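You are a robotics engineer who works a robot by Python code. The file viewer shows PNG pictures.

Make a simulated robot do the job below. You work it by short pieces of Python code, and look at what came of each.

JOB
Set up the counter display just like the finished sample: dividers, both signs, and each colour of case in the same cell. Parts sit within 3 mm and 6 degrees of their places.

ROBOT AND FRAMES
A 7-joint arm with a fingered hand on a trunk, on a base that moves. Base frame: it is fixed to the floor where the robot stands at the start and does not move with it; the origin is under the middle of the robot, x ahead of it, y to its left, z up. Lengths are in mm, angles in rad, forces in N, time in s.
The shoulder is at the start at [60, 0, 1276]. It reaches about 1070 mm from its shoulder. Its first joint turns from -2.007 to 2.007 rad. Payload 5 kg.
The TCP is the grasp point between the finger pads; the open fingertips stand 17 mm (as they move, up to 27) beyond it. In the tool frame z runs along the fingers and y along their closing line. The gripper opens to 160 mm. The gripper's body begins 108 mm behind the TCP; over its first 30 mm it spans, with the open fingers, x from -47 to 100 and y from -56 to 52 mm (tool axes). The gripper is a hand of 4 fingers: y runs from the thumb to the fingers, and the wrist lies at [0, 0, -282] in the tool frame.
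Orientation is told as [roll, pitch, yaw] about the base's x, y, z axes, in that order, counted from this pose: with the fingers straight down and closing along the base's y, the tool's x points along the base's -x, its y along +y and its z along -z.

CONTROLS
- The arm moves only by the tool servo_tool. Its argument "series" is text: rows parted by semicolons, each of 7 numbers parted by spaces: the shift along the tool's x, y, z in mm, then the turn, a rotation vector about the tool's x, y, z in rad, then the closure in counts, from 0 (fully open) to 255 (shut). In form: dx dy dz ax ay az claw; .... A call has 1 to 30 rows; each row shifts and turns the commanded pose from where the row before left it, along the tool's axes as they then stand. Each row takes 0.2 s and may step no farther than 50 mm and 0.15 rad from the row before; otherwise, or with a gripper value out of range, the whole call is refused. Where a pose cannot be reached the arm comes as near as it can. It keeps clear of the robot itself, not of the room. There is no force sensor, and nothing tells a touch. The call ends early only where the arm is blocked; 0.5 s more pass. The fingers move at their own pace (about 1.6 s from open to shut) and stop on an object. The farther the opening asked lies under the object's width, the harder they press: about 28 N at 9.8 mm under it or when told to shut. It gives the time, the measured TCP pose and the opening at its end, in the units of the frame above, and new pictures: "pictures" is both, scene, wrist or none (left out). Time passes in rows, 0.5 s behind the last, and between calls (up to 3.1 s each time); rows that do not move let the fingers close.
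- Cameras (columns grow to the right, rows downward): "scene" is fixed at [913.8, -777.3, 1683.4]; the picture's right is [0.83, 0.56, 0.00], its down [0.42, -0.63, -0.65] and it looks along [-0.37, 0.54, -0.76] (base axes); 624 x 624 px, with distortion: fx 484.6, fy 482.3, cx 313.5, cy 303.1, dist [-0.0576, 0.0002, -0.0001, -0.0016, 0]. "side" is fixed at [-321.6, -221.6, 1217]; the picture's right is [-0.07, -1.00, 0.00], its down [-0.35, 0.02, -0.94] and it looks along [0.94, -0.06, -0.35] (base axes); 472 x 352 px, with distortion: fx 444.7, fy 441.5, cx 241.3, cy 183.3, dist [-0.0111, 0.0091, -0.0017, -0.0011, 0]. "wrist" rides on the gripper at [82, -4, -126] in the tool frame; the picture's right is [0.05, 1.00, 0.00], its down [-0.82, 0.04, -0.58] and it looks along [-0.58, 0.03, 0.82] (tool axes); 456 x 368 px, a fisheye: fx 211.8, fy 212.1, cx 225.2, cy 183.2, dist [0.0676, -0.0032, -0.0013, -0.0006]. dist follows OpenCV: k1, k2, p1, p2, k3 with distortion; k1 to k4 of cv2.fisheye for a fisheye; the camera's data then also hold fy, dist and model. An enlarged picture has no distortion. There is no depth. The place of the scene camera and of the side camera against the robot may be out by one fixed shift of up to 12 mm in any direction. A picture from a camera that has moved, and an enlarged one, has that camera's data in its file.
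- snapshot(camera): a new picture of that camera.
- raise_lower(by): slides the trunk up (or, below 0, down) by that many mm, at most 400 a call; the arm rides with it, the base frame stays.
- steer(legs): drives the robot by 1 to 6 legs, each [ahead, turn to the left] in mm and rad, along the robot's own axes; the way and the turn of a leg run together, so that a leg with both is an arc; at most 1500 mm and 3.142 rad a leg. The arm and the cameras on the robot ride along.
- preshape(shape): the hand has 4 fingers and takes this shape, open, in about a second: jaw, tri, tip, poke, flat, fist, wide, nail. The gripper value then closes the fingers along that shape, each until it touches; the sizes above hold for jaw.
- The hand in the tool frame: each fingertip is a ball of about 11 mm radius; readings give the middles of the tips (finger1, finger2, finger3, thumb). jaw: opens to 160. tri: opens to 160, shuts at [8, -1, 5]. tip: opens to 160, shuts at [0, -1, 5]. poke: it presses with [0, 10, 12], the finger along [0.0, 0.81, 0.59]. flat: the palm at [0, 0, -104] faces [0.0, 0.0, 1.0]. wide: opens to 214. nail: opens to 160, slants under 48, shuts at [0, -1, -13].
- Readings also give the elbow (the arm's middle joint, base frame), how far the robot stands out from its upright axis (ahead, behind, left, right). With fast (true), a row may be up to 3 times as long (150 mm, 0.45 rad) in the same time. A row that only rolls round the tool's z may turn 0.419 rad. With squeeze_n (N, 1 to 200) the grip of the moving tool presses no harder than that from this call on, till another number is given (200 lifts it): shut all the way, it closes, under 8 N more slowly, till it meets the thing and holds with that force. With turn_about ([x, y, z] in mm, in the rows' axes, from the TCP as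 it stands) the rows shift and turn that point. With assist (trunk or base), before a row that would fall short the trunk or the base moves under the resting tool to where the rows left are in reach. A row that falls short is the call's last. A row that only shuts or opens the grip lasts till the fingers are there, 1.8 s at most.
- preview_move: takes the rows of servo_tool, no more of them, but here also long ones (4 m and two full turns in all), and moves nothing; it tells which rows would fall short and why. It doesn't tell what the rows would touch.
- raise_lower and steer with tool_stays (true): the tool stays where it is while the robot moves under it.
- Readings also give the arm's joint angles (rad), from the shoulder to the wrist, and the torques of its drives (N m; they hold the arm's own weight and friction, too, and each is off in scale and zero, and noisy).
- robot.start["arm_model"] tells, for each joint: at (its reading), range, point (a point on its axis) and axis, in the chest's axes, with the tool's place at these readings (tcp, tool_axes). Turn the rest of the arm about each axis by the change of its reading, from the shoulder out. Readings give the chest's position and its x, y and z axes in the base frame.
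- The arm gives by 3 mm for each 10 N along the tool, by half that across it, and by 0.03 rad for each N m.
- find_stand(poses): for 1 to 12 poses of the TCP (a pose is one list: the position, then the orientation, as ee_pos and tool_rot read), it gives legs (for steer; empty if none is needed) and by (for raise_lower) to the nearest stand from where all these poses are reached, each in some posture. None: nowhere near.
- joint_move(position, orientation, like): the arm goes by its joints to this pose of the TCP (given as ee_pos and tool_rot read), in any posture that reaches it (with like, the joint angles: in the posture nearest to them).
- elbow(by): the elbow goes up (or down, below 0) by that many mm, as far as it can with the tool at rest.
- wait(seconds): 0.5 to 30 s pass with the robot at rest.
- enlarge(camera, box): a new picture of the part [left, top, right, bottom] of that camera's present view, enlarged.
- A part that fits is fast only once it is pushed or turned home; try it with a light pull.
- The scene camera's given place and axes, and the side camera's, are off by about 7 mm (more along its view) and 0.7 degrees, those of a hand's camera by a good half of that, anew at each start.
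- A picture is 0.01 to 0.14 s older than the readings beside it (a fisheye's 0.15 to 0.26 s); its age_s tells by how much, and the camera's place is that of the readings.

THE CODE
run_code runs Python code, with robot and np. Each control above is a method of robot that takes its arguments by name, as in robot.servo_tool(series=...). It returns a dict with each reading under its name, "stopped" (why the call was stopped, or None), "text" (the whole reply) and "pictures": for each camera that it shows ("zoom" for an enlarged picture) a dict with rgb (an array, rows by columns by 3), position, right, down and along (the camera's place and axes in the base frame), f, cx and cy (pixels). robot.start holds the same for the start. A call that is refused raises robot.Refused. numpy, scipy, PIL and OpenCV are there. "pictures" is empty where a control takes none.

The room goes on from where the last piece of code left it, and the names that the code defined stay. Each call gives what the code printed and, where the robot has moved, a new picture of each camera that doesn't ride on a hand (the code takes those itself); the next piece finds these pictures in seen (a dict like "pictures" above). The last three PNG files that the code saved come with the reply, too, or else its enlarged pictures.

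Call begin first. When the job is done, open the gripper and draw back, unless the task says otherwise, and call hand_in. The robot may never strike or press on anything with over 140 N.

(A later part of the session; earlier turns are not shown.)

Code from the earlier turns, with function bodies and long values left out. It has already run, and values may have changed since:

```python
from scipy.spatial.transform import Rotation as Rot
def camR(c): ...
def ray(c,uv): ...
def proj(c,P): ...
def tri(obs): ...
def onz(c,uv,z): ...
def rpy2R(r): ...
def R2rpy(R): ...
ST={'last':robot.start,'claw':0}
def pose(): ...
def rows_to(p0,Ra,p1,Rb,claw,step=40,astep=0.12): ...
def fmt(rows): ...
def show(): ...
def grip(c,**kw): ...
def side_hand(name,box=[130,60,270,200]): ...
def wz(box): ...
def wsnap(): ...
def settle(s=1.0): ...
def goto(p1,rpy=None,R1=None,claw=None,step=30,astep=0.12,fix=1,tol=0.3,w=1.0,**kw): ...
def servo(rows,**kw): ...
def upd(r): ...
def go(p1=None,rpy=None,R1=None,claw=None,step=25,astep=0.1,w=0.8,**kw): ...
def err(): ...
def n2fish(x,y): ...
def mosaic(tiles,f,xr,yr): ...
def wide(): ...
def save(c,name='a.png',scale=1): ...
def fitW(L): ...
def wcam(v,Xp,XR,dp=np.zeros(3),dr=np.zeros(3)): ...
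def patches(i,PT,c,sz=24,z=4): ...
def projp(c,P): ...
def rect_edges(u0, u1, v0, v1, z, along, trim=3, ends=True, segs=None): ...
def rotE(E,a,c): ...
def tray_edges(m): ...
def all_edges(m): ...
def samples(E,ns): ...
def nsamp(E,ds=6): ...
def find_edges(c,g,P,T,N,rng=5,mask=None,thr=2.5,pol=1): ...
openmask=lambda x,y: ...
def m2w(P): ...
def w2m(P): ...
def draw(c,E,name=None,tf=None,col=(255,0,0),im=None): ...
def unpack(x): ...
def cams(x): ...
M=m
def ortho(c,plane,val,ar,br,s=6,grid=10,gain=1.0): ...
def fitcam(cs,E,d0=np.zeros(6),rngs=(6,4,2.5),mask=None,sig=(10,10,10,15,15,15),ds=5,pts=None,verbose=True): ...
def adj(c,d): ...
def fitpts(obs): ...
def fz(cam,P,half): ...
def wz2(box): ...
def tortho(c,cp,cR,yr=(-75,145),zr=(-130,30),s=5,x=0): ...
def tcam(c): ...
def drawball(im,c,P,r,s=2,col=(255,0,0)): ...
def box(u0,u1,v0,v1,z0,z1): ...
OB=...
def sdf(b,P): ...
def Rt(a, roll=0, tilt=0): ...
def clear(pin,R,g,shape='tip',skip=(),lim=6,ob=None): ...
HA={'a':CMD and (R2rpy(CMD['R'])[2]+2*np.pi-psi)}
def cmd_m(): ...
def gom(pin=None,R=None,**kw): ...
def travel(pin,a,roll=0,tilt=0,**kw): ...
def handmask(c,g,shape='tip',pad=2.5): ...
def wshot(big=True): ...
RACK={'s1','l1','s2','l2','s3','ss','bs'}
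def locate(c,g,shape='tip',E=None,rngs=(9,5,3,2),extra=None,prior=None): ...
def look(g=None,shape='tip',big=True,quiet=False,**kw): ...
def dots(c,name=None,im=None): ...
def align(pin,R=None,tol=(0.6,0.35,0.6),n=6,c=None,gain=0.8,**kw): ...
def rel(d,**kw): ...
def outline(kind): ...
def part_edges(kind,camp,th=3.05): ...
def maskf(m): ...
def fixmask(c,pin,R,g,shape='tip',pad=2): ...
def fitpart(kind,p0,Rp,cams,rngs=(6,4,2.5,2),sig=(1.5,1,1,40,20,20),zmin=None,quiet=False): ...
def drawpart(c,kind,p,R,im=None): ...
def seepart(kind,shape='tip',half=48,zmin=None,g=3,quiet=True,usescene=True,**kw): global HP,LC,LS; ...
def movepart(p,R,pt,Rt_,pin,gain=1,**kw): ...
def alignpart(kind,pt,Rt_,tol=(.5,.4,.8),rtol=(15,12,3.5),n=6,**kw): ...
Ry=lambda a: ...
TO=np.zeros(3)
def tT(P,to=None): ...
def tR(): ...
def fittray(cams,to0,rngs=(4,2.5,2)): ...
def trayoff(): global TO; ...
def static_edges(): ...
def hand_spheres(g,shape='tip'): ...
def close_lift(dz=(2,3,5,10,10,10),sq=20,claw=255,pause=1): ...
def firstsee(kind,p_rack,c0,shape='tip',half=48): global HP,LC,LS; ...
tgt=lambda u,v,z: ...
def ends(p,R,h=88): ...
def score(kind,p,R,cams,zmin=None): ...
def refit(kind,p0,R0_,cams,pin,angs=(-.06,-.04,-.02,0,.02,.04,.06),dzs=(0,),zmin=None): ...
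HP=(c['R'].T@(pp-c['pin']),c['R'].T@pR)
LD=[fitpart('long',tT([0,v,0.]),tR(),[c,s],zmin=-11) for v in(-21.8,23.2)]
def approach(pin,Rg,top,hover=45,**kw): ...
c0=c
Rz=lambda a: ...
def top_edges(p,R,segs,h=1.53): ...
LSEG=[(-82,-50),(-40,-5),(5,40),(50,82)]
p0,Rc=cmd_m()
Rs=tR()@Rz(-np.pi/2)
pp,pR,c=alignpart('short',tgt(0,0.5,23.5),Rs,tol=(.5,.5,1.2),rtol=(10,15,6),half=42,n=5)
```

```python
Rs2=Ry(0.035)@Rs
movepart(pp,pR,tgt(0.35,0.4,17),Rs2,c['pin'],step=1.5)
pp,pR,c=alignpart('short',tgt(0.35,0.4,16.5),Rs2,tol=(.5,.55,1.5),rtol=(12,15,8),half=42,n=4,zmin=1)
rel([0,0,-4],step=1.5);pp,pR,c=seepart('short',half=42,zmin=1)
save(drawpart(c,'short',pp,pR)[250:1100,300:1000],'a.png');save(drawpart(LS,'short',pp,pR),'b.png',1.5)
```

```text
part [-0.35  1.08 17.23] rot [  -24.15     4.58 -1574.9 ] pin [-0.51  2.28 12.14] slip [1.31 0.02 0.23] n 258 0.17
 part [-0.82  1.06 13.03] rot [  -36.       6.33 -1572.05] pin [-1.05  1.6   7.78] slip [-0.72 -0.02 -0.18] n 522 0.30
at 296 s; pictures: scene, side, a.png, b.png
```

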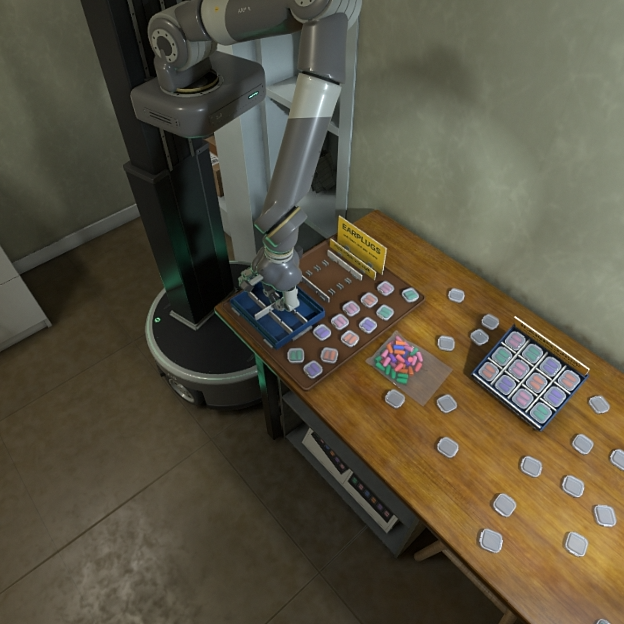

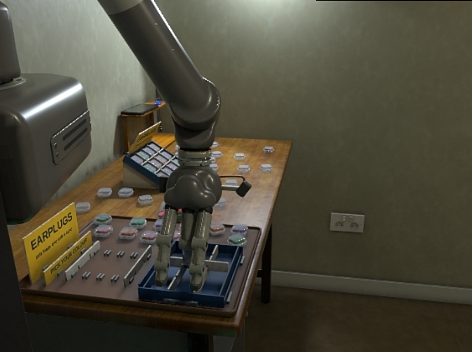

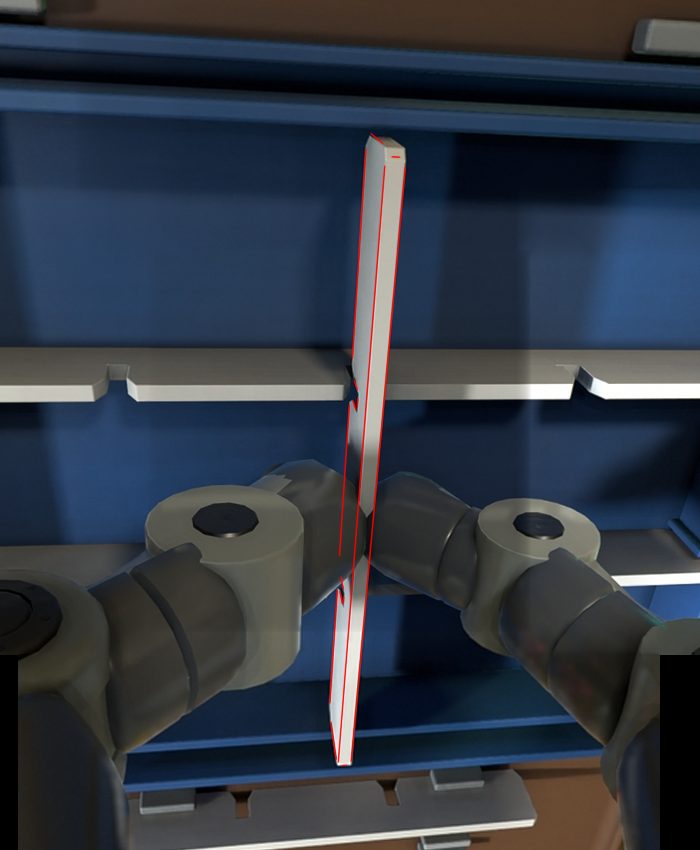

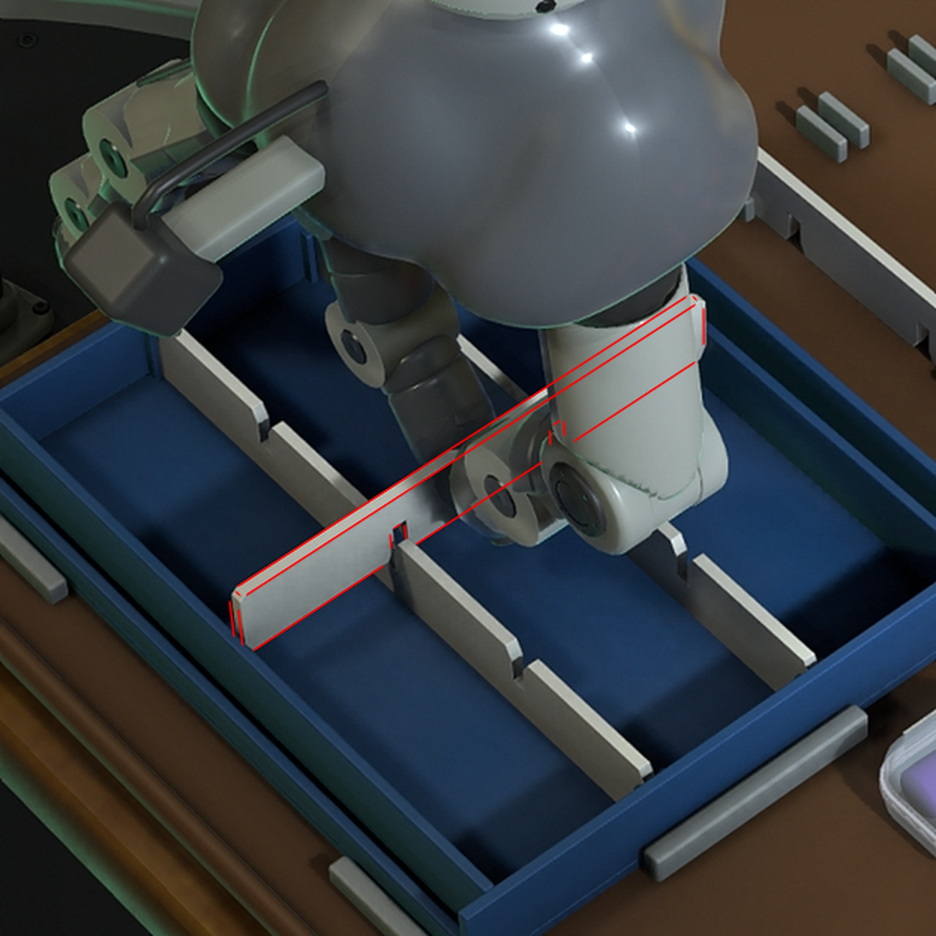

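```python
_loc=locate
LASTD=[np.zeros(6)]
def locate(c,g,shape='tip',**kw):
    best=None;base=np.r_[(c['tp']-c['cp'])*0.7,0,0,0]
    rr=Rot.from_matrix(pose()[1]@c['cR'].T).as_rotvec()*1000
    for pr in(base,LASTD[0],np.r_[c['tp']-c['cp'],rr],np.r_[base[:3],LASTD[0][3:]]):
        cc=_loc(c,g,shape,prior=pr,**kw);sc=cc['n_ok']*np.exp(-cc['med'])
        if best is None or sc>best[0]*1.02: best=(sc,cc)
    LASTD[0]=best[1]['d'];return best[1]
HP=(HP[0]+np.array([-0.6,0,0]),HP[1])
pp,pR,c=alignpart('short',tgt(0.35,0.4,12.5),Rs2,tol=(.5,.5,1.5),rtol=(12,15,8),half=42,n=5,zmin=1)
save(drawpart(c,'short',pp,pR)[250:1100,300:1000],'a.png');save(drawpart(LS,'short',pp,pR),'b.png',1.5)
```

```text
part [-0.82  1.43 12.98] rot [  -36.88     4.4  -1571.54] pin [-1.04  1.6   7.76] slip [0.23 0.   0.04] n 519 0.30
 part [ 0.72  0.18 12.74] rot [  -32.73    -1.13 -1563.52] pin [0.57 0.33 7.72] slip [0.03 0.01 0.2 ] n 530 0.29
 part [-0.67  0.26 13.55] rot [  -32.21    -0.43 -1572.19] pin [-0.79  0.31  8.66] slip [-0.11  0.01  0.13] n 526 0.28
 part [-0.03  0.44 12.91] rot [  -33.48    -1.58 -1571.75] pin [-0.2   0.62  7.82] slip [ 0.13 -0.01 -0.2 ] n 526 0.27
at 299 s; pictures: scene, side, a.png, b.png
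```

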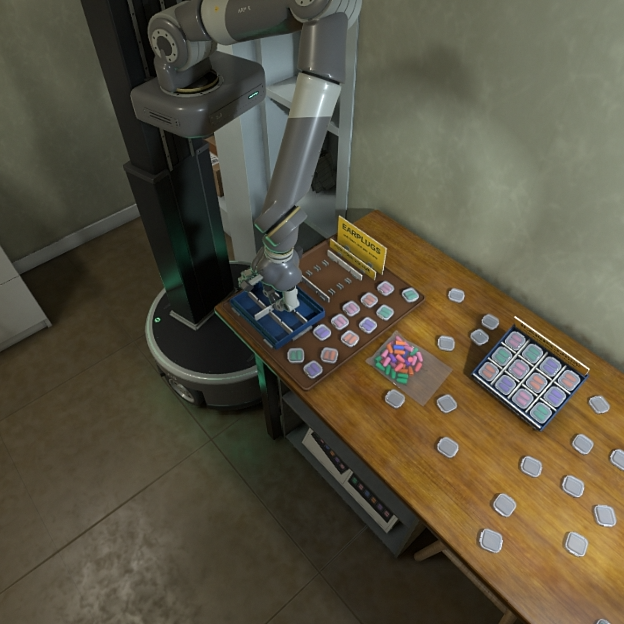

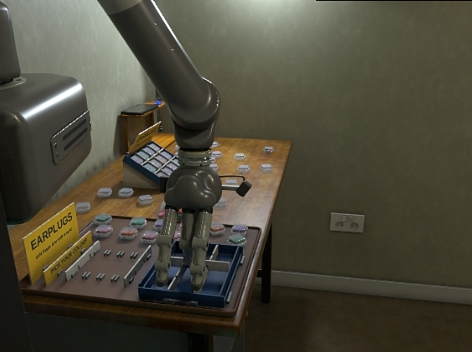

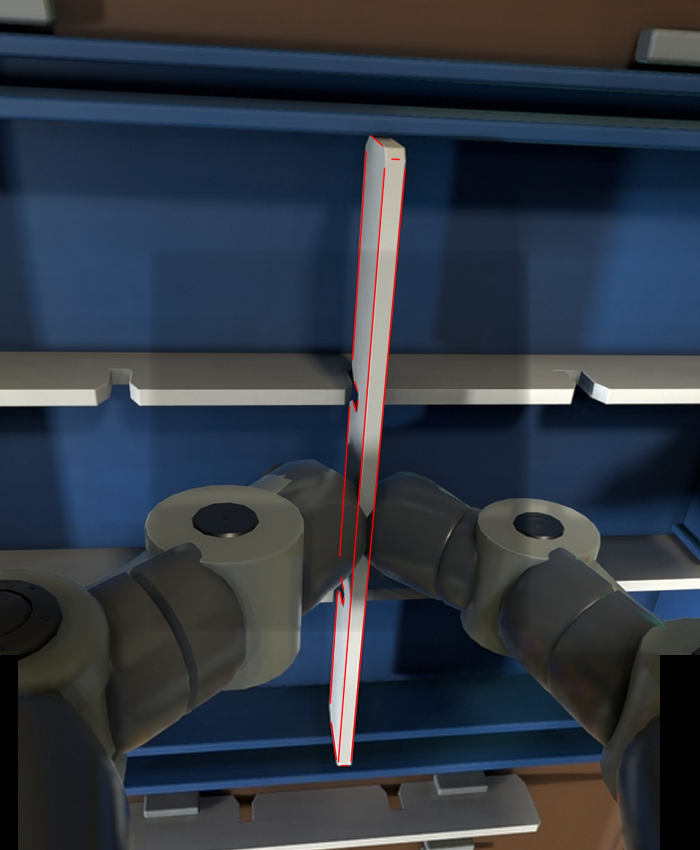

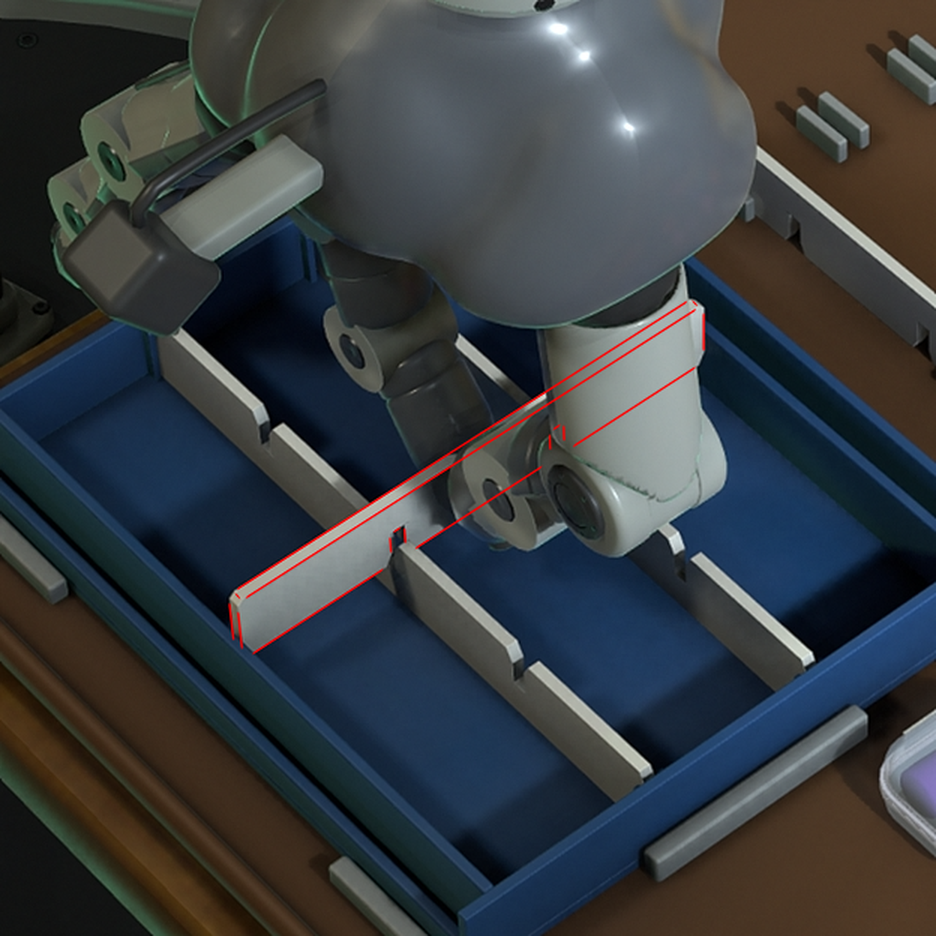

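```python
rel([0,0,-4],step=1.5);pp,pR,c=seepart('short',half=42,zmin=1);print(cmd_m()[0])
rel([0,0,-4],step=1.5);pp,pR,c=seepart('short',half=42,zmin=1);print(cmd_m()[0],ST['last']['fingertips'])
save(drawpart(c,'short',pp,pR)[250:1100,300:1000],'a.png');save(drawpart(LS,'short',pp,pR),'b.png',1.5)
```

```text
part [0.33 0.66 8.24] rot [  -32.66    -2.44 -1571.83] pin [0.16 0.83 3.14] slip [-0.02 -0.01 -0.02] n 528 0.27
[0.31 1.14 4.78]
 part [-0.05 -0.01  4.72] rot [  -30.73    -2.74 -1571.4 ] pin [-0.18  0.37 -0.51] slip [ 0.22  0.06 -0.12] n 517 0.26
[0.31 1.14 0.78] [[29.8, 95.0, 5.2], [0.3, 9.1, 5.7], [-30.8, 95.5, 3.9], [0.8, -11.1, 3.0]]
at 303 s; pictures: scene, side, a.png, b.png
```

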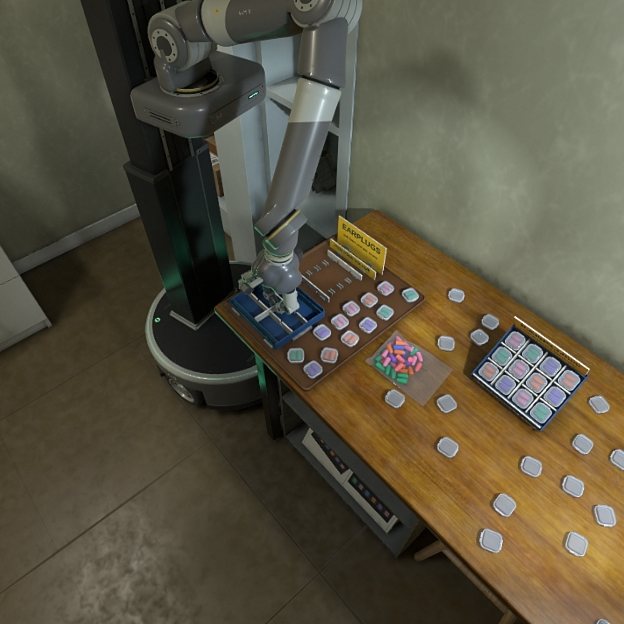

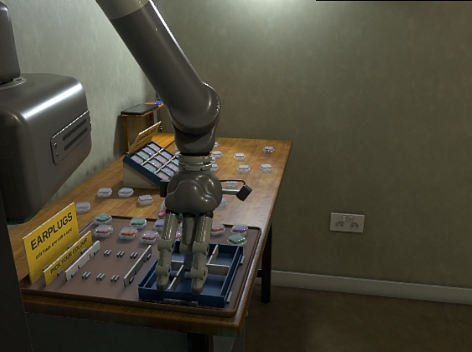

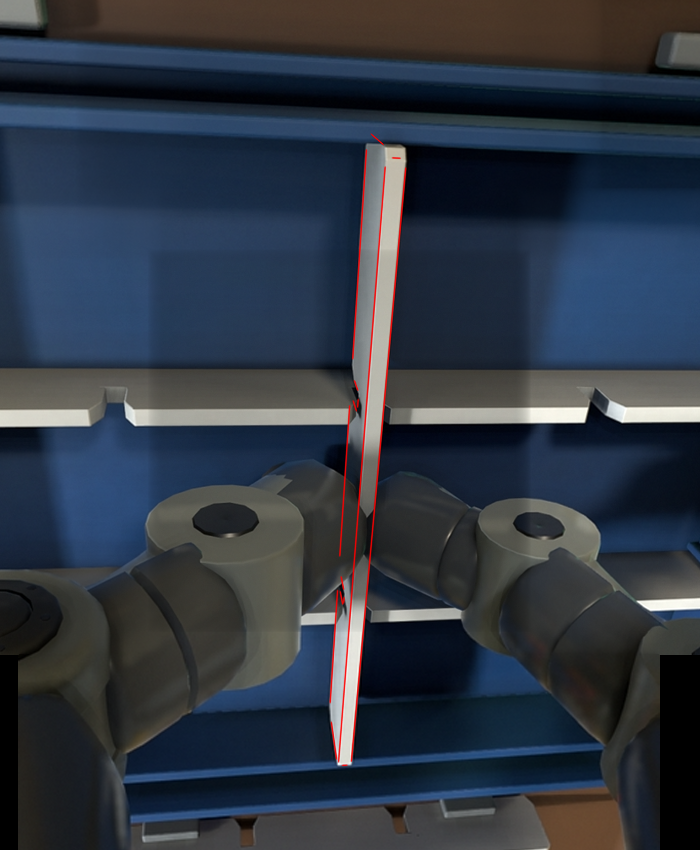

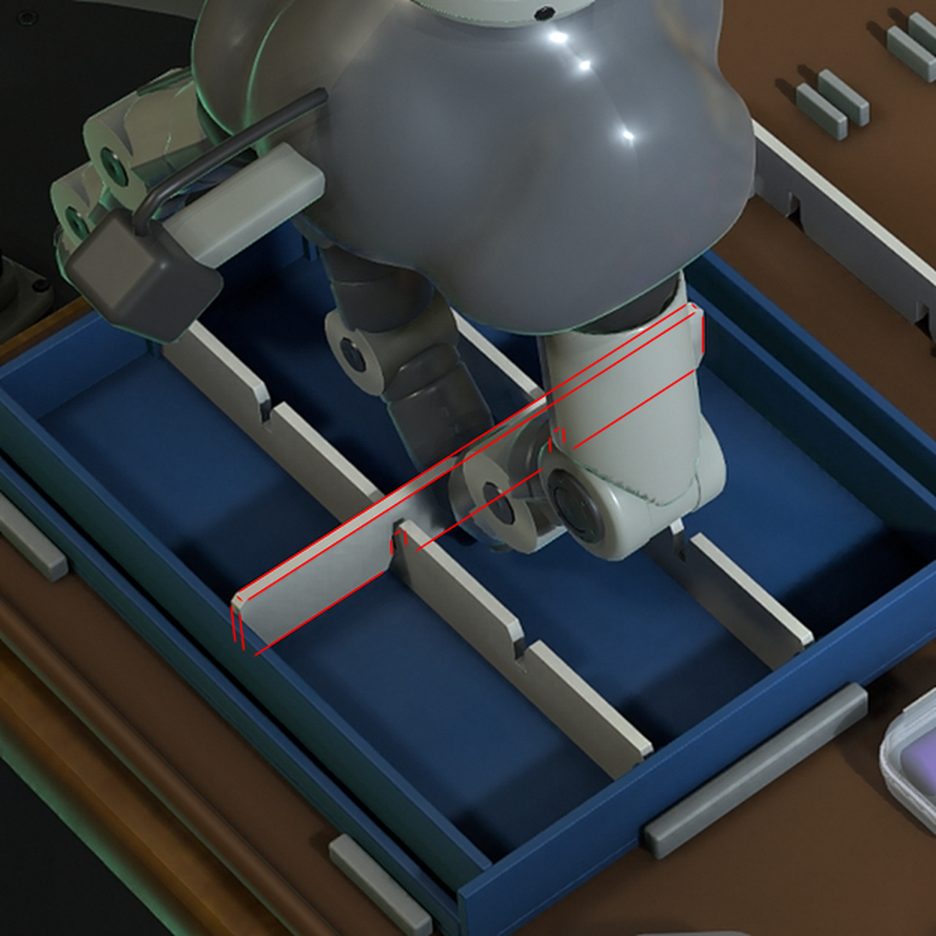

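```python
rel([0,0.3,-1],step=1.5,w=0)
grip(241);settle(1.0)
rel([0,0,15],step=4,w=0);rel([-10,10,45],step=12)
t=trayoff();c=look();s=fz('scene',m2w([0,0,0]),50);s['mask']=fixmask(s,c['pin'],c['R'],8)
SDV={0:fitpart('short',tT([0,0.4,0.5]),Rs,[c,s],zmin=-6)}
save(drawpart(c,'short',*SDV[0]),'a.png');save(s,'b.png',1.5)
```

```text
tray offset [-0.56  0.33  0.98]
pin [-9.03 11.08 57.52] dev [ 0.57 -0.53 -2.26  6.03  5.87 -1.59] n 551 med 0.22 sd [0.05 0.02 0.02] read [-0.19 -1.44 -0.57]
part [-0.11  1.24  0.58] rot [  -58.15    -1.61 -1573.87] d [  0.45   0.51   0.08 -58.15  -1.51  -3.39] [68, 100] [0.11, 0.05]
at 309 s; pictures: scene, side, a.png, b.png
```

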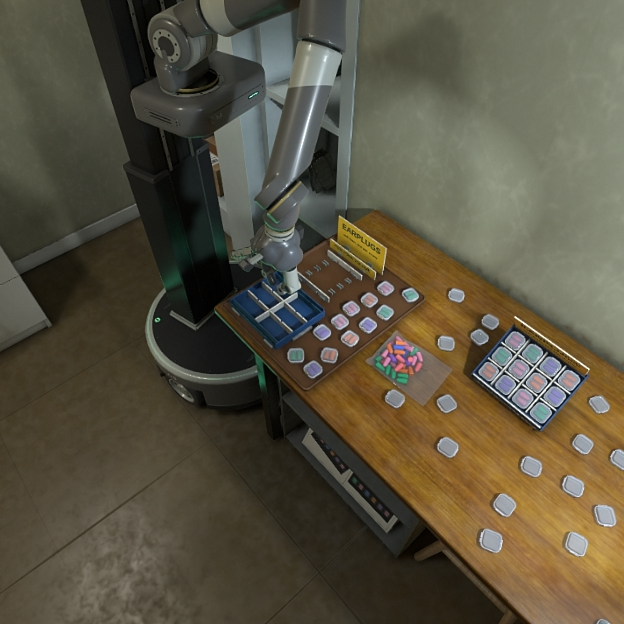

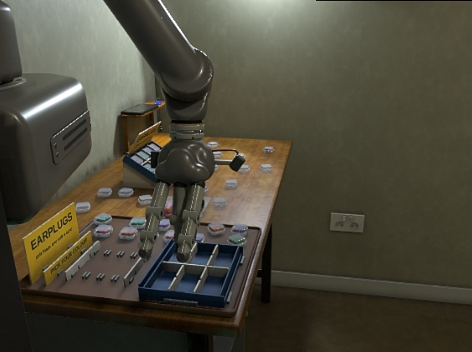

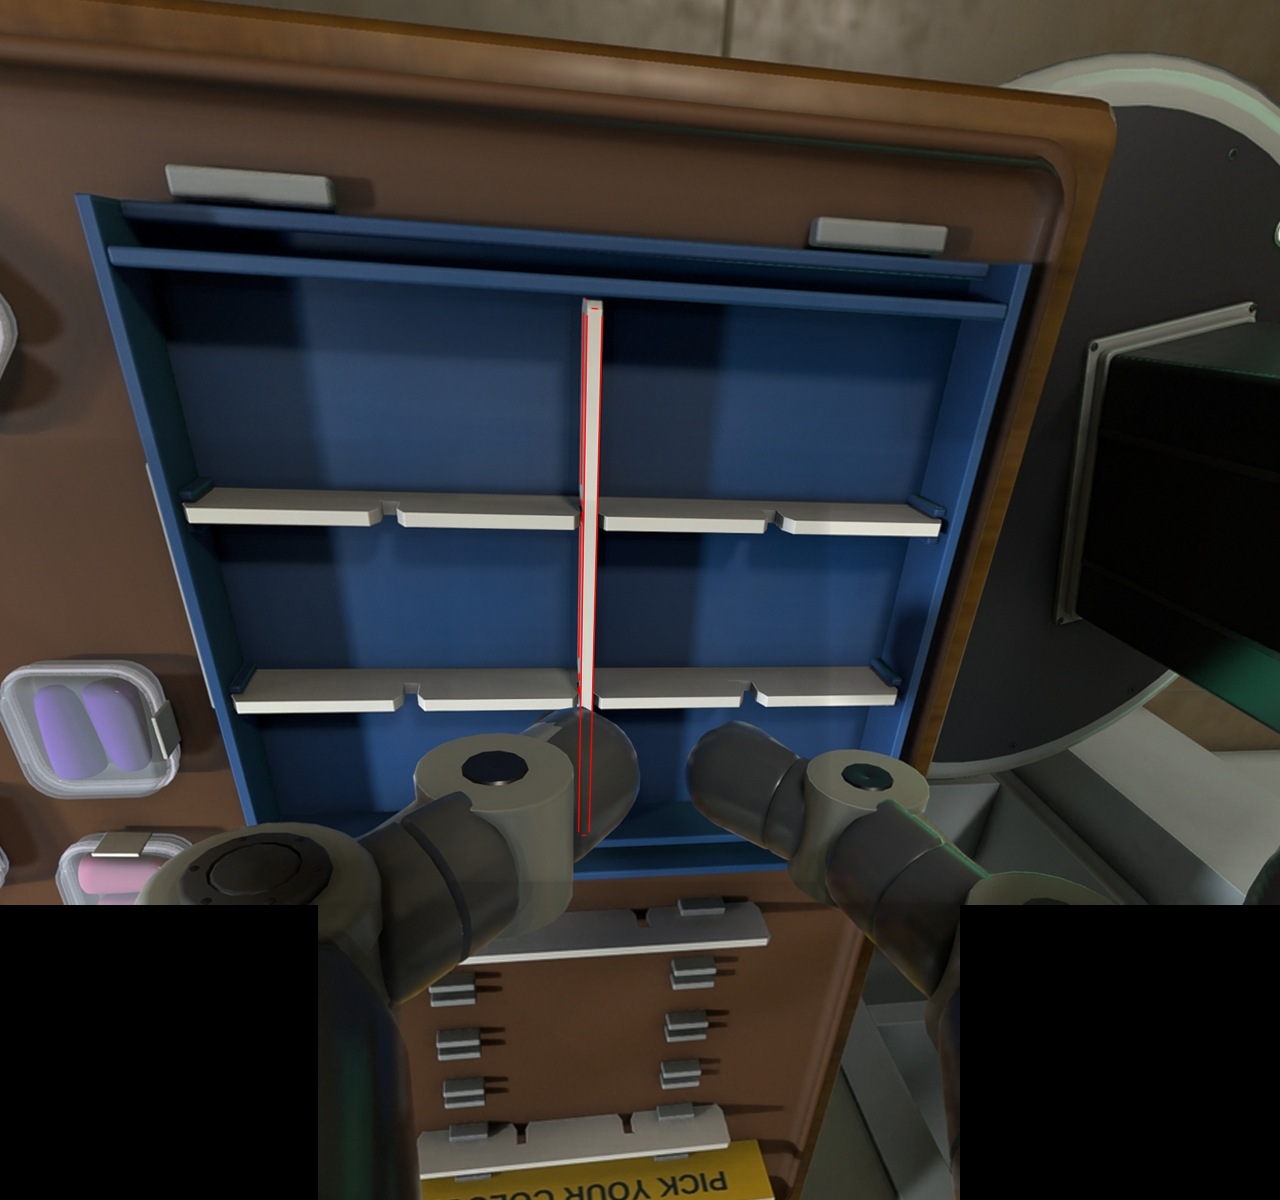

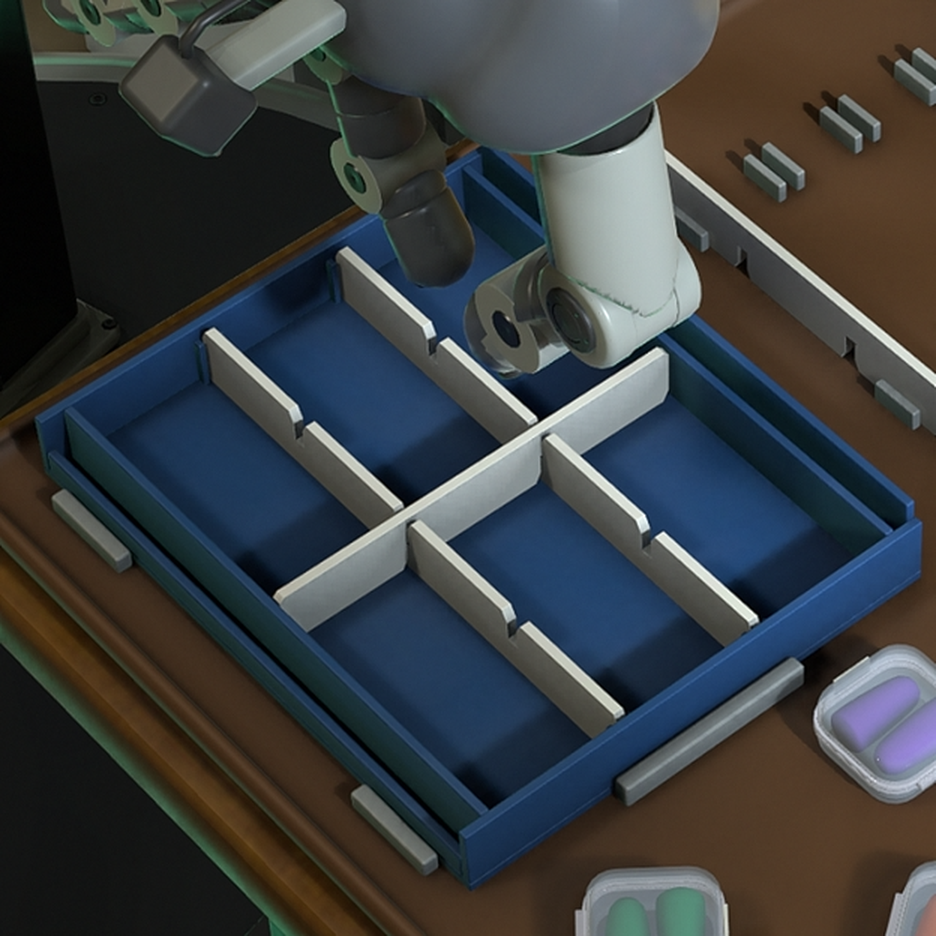

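```python
LD=[fitpart('long',p,R,[c,s],zmin=-9,rngs=(4,2.5,2)) for p,R in LD]
XE=[e for p,R in LD for e in top_edges(p,R,LSEG)]+top_edges(*SDV[0],[(-60,60)])
OB['S0']=box(-1.5,1.5,-65,66,-20,.5)
Rg=Rt(np.pi,-.125,0);pin=np.array([0,M['s1v']+.6,-5.2])
print(clear(pin,Rg,6.2,skip=['s1']))
grip(235);grip(245);print(ST['last']['opening'])
travel([0,100,60],np.pi,-.125,0,w=0)
c=approach(pin,Rg,-2.5)
save(dots(c),'a.png');print(ST['last']['opening']);save(fz('side',m2w([0,100,0]),40),'c.png',2)
```

```text
part [ -0.24 -21.63   0.08] rot [20.55  2.38  0.18] d [ 0.27  0.7  -0.5  25.33  1.49 -0.74] [122, 118] [0.06, 0.04]
part [-0.23 23.43  0.32] rot [24.53 -0.12 -3.88] d [ 0.01  0.21 -0.24  6.18 -1.04  0.12] [113, 117] [0.1, 0.13]
{'mat': (1.1, 'thumbnail'), 'wro': (0.9, 'finger')}
7.8
aligned 1 pin [ -0.09 115.27  13.71] err [0.09 0.19 0.29] rot [-2.07  1.09  0.23] n 301 med 0.20
aligned 0 pin [  0.8  115.01   3.14] err [-0.8   0.45 -0.14] rot [-0.63  2.12  0.13] n 271 med 0.21
aligned 0 pin [  0.84 115.42  -4.63] err [-0.84  0.04 -0.57] rot [0.33 2.75 0.16] n 246 med 0.22
7.8
at 322 s; pictures: scene, side, a.png, c.png
```

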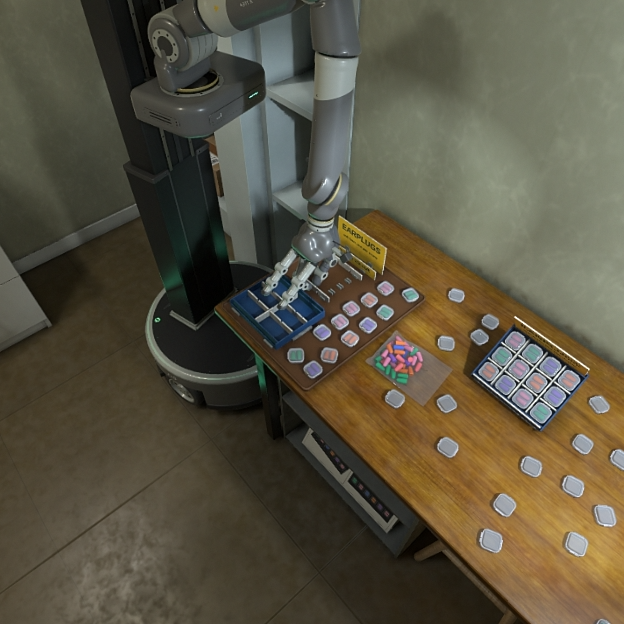

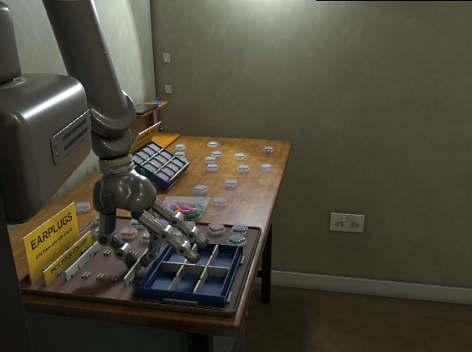

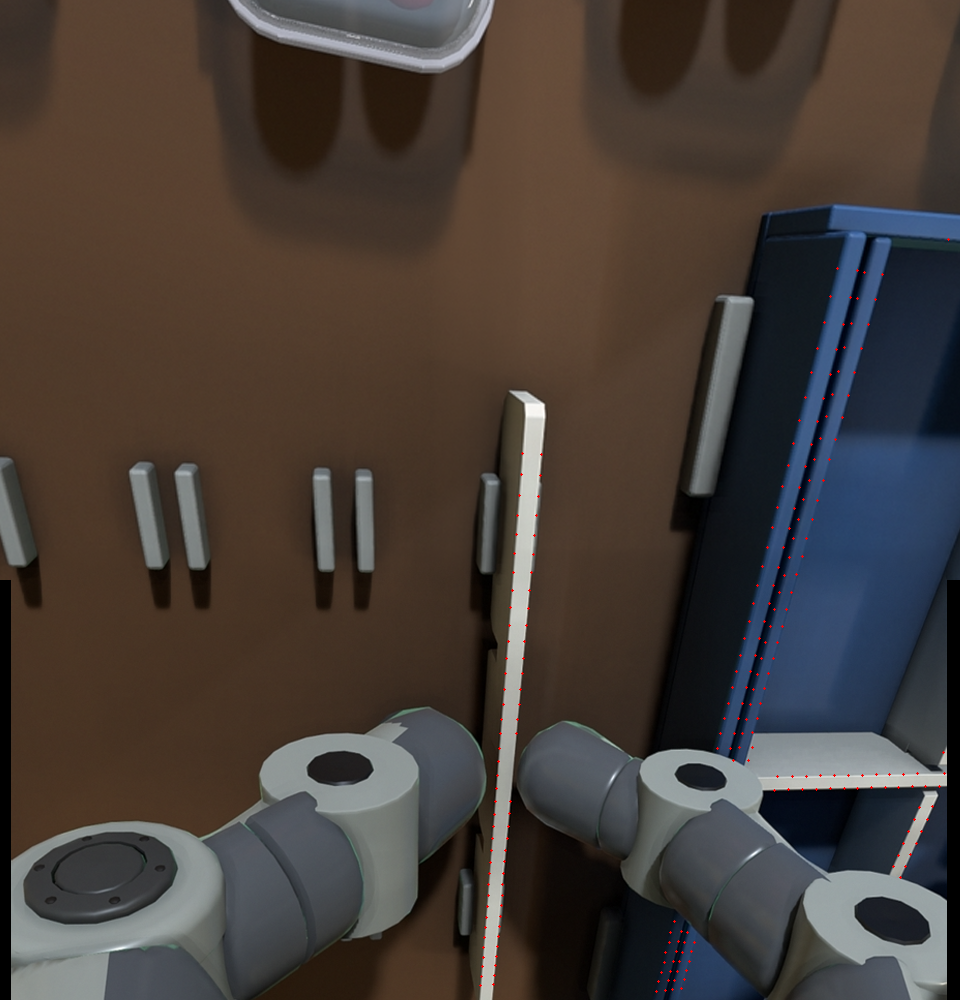

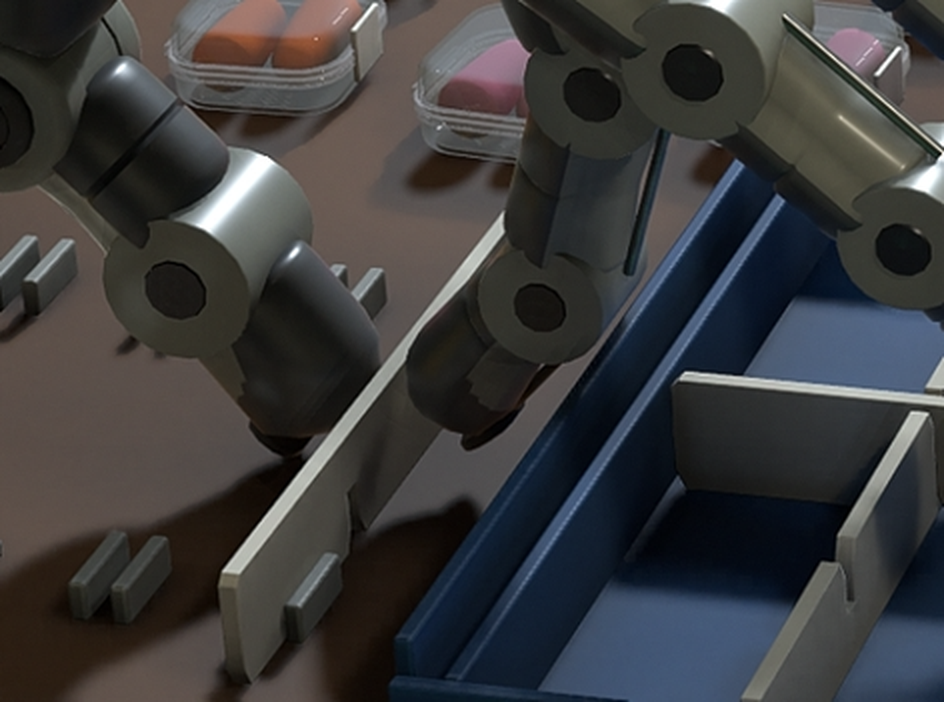

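```python
rel([0,0,-1.0],w=.6);c0=look(big=False)
close_lift(dz=(3,6,10,12,12,12),sq=15);RACK.discard('s1');del OB['s1']
pp,pR,c=firstsee('short',[-0.2,M['s1v'],-2.5],c0,half=42)
```

```text
pin [  0.86 115.4   -4.67] dev [ 0.25 -0.86  0.01  5.63 -0.59 -0.17] n 246 med 0.21 sd [0.05 0.02 0.1 ] read [ 0.15 -0.96 -0.77]
closed 1.0 [[29.7, 94.4, 5.0], [0.2, 9.1, 4.5], [-29.9, 93.7, 4.9], [0.0, -12.3, 2.4]]
part [ -0.17 116.6   52.01] rot [-16.94  -1.11   0.37] d [  0.17   0.88   1.06 -20.48  -4.97   1.02] [133, 69] [0.23, 0.09]
at 327 s; pictures: scene, side, a.png, b.png
```

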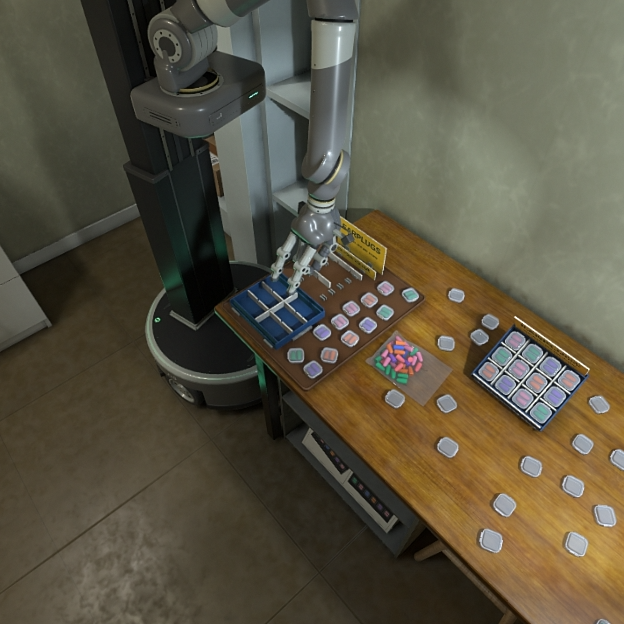

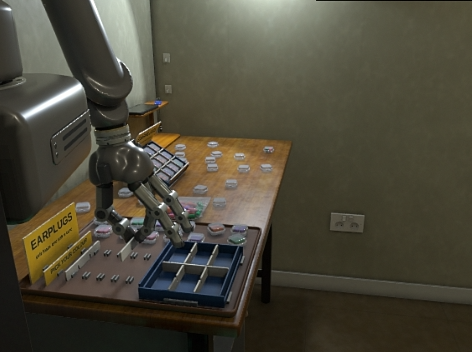

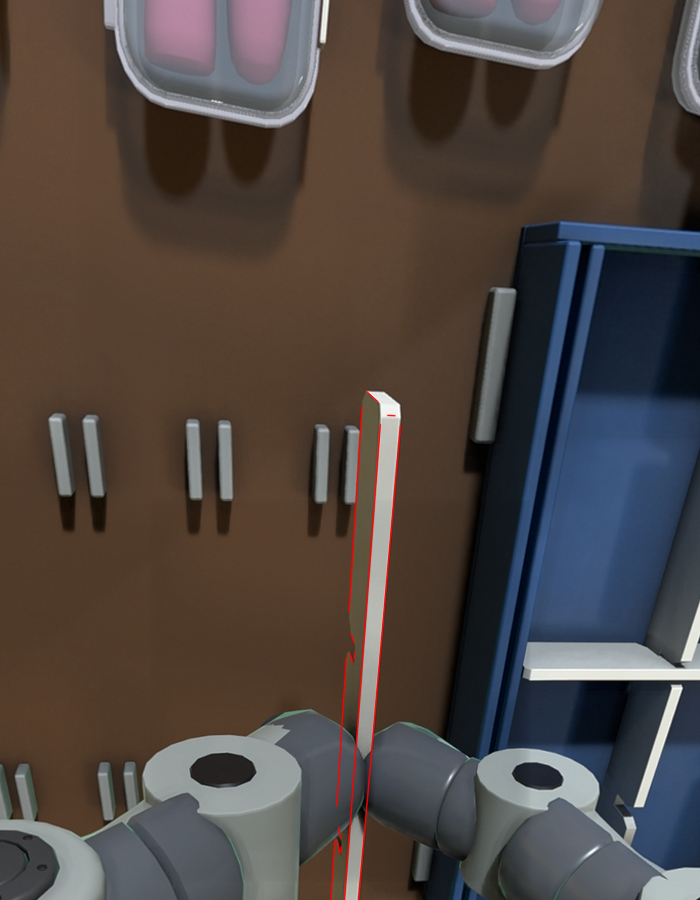

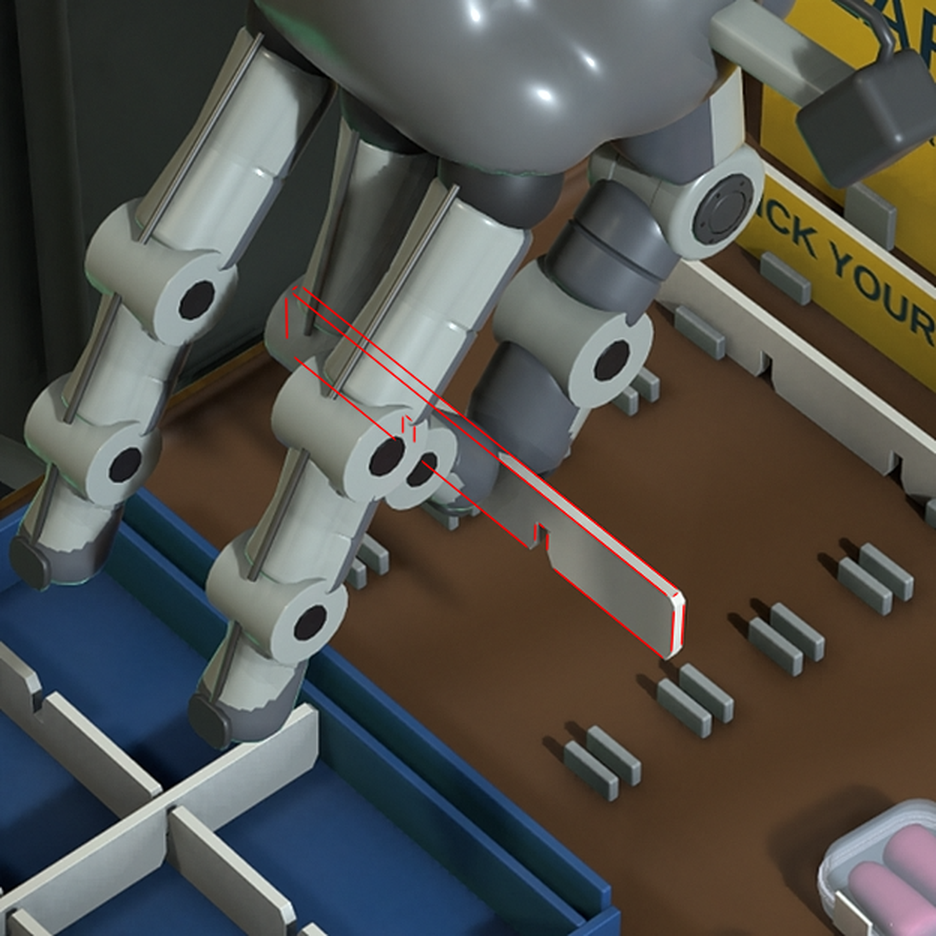

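```python
t=trayoff()
movepart(pp,pR,[-20,60,55],Rz(-0.7),c['pin'],step=15,w=0)
p0,Rc=cmd_m();pp,pR=p0+Rc@HP[0],Rc@HP[1]
Rs=tR()@Rz(-np.pi/2);U=-44.7
movepart(pp,pR,tgt(U,0.55,36),Rs,p0,step=15);HA['a']=np.pi/2
pp,pR,c=seepart('short',half=42)
movepart(pp,pR,tgt(U,0.55,23.5),Rs,c['pin'],step=5)
pp,pR,c=alignpart('short',tgt(U,0.55,23.5),Rs,tol=(.7,.55,1.5),rtol=(12,15,7),half=42,n=5);print(tgt(U,0.55,23.5))
rel([0,0,-11],step=2)
pp,pR,c=alignpart('short',tgt(U,0.55,12.5),Rs,tol=(.5,.5,1.5),rtol=(15,15,8),half=42,n=5,zmin=1)
save(drawpart(c,'short',pp,pR)[250:1100,300:1000],'a.png');save(drawpart(LS,'short',pp,pR),'b.png',1.5)
```

```text
tray offset [-0.52  0.32  0.97]
 part [-45.51  -0.37  34.41] rot [  -13.56     3.53 -1569.8 ] pin [-45.82  -1.12  31.09] slip [ 0.12  0.01 -0.07] n 415 0.19
 part [-45.62   0.32  23.47] rot [    3.13    -0.61 -1569.45] pin [-45.9   -0.44  20.08] slip [ 0.01 -0.02 -0.08] n 408 0.21
[-45.22   0.82  23.5 ]
 part [-45.17   1.73  10.95] rot [    2.27    21.5  -1570.45] pin [-45.31   0.81   8.27] slip [-0.17  0.06  0.73] n 402 0.25
 part [-45.61   1.05  12.59] rot [  -10.75   -13.4  -1572.25] pin [-45.79  -0.34   9.9 ] slip [-0.43 -0.02 -0.05] n 399 0.22
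at 337 s; pictures: scene, side, a.png, b.png
```

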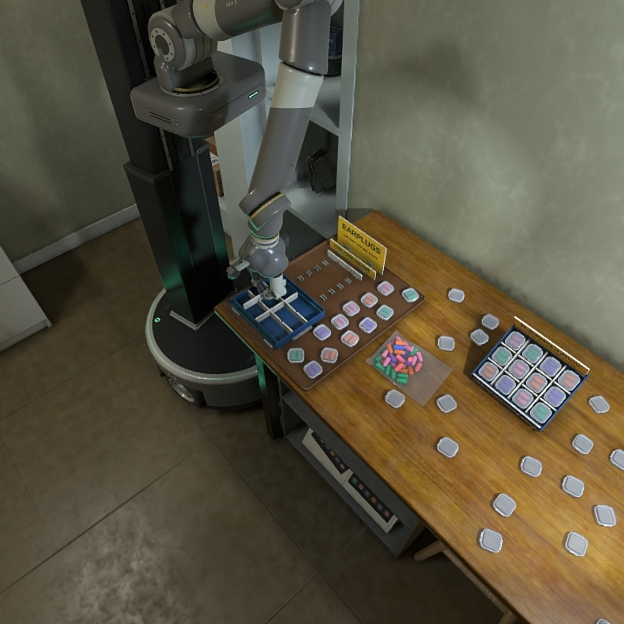

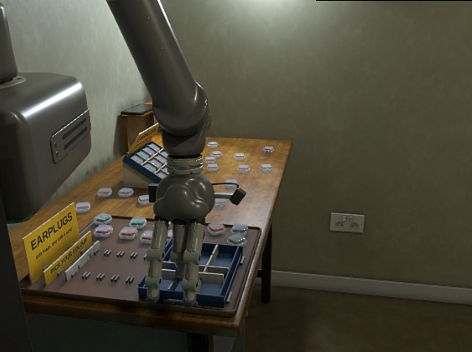

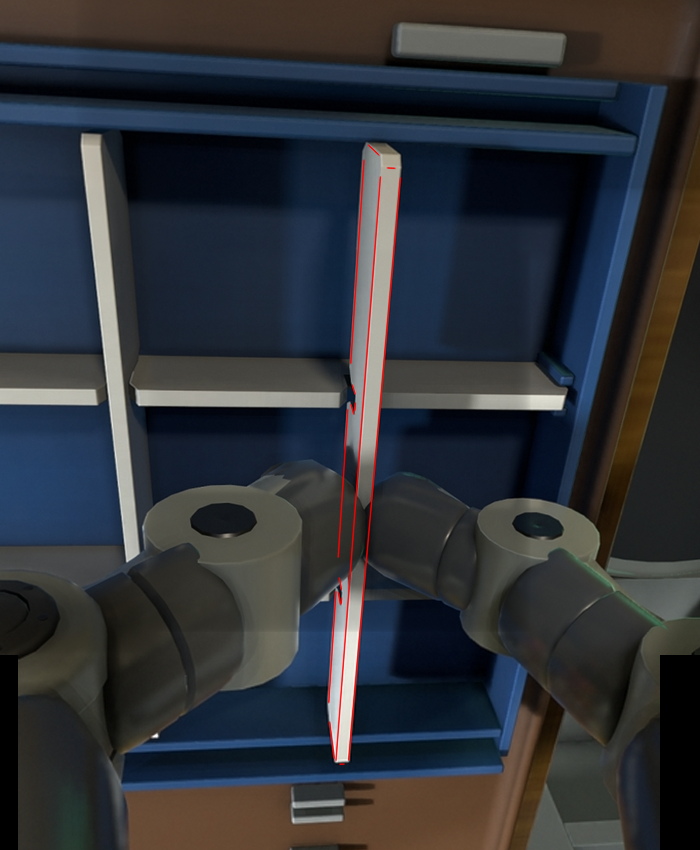

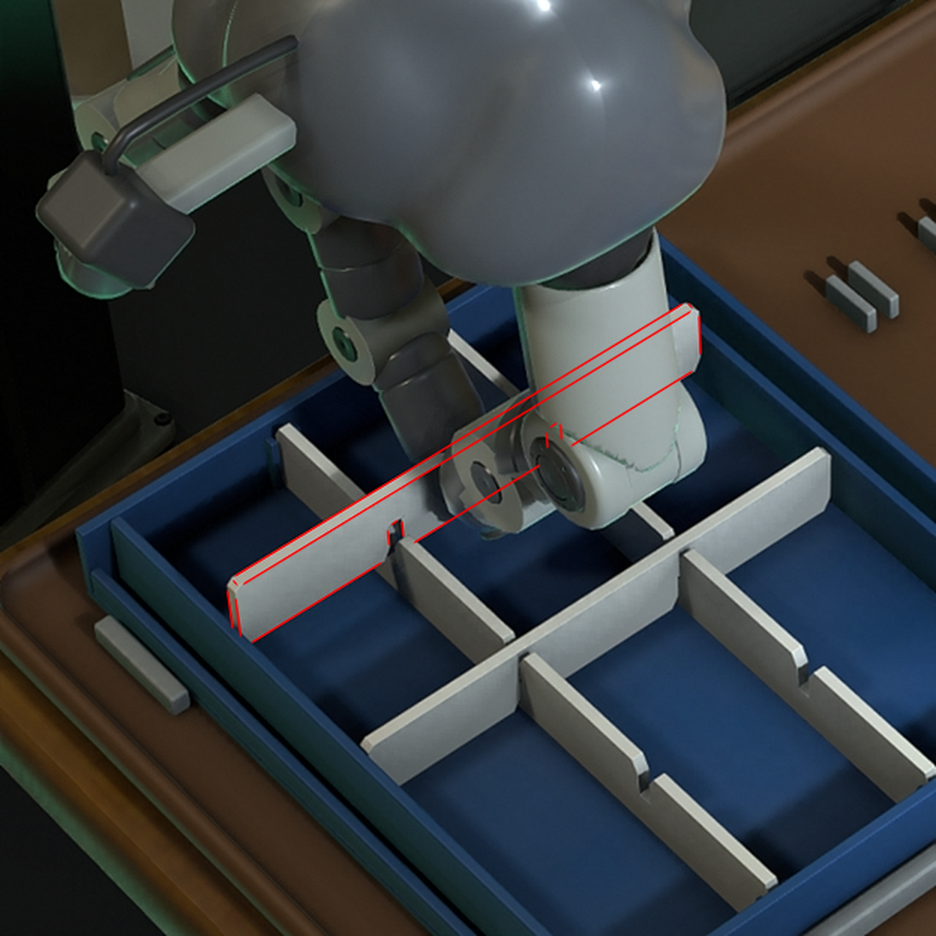

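```python
rel([0.3,0.2,-5],step=1.5);pp,pR,c=seepart('short',half=42,zmin=-4);print(cmd_m()[0])
if abs(c['pin'][2]-4.9)<1.5:
    rel([0,0,-4.5],step=1.5);pp,pR,c=seepart('short',half=42,zmin=-4);print(cmd_m()[0],ST['last']['fingertips'])
save(drawpart(c,'short',pp,pR)[250:1100,300:1000],'a.png');save(drawpart(LS,'short',pp,pR),'b.png',1.5)
```

```text
part [-45.9    1.25   8.29] rot [    0.77   -16.84 -1571.16] pin [-45.33  -0.17   5.8 ] slip [-0.03  0.72  0.28] n 406 0.24
[-44.89   0.46   7.26]
 part [-45.35   0.89   3.99] rot [    3.72   -18.6  -1572.13] pin [-44.75  -0.14   1.62] slip [0.39 0.03 0.13] n 409 0.25
[-44.89   0.46   2.76] [[29.7, 94.4, 5.0], [0.0, 9.9, 6.4], [-29.9, 93.7, 4.9], [0.4, -11.3, 2.8]]
at 341 s; pictures: scene, side, a.png, b.png
```

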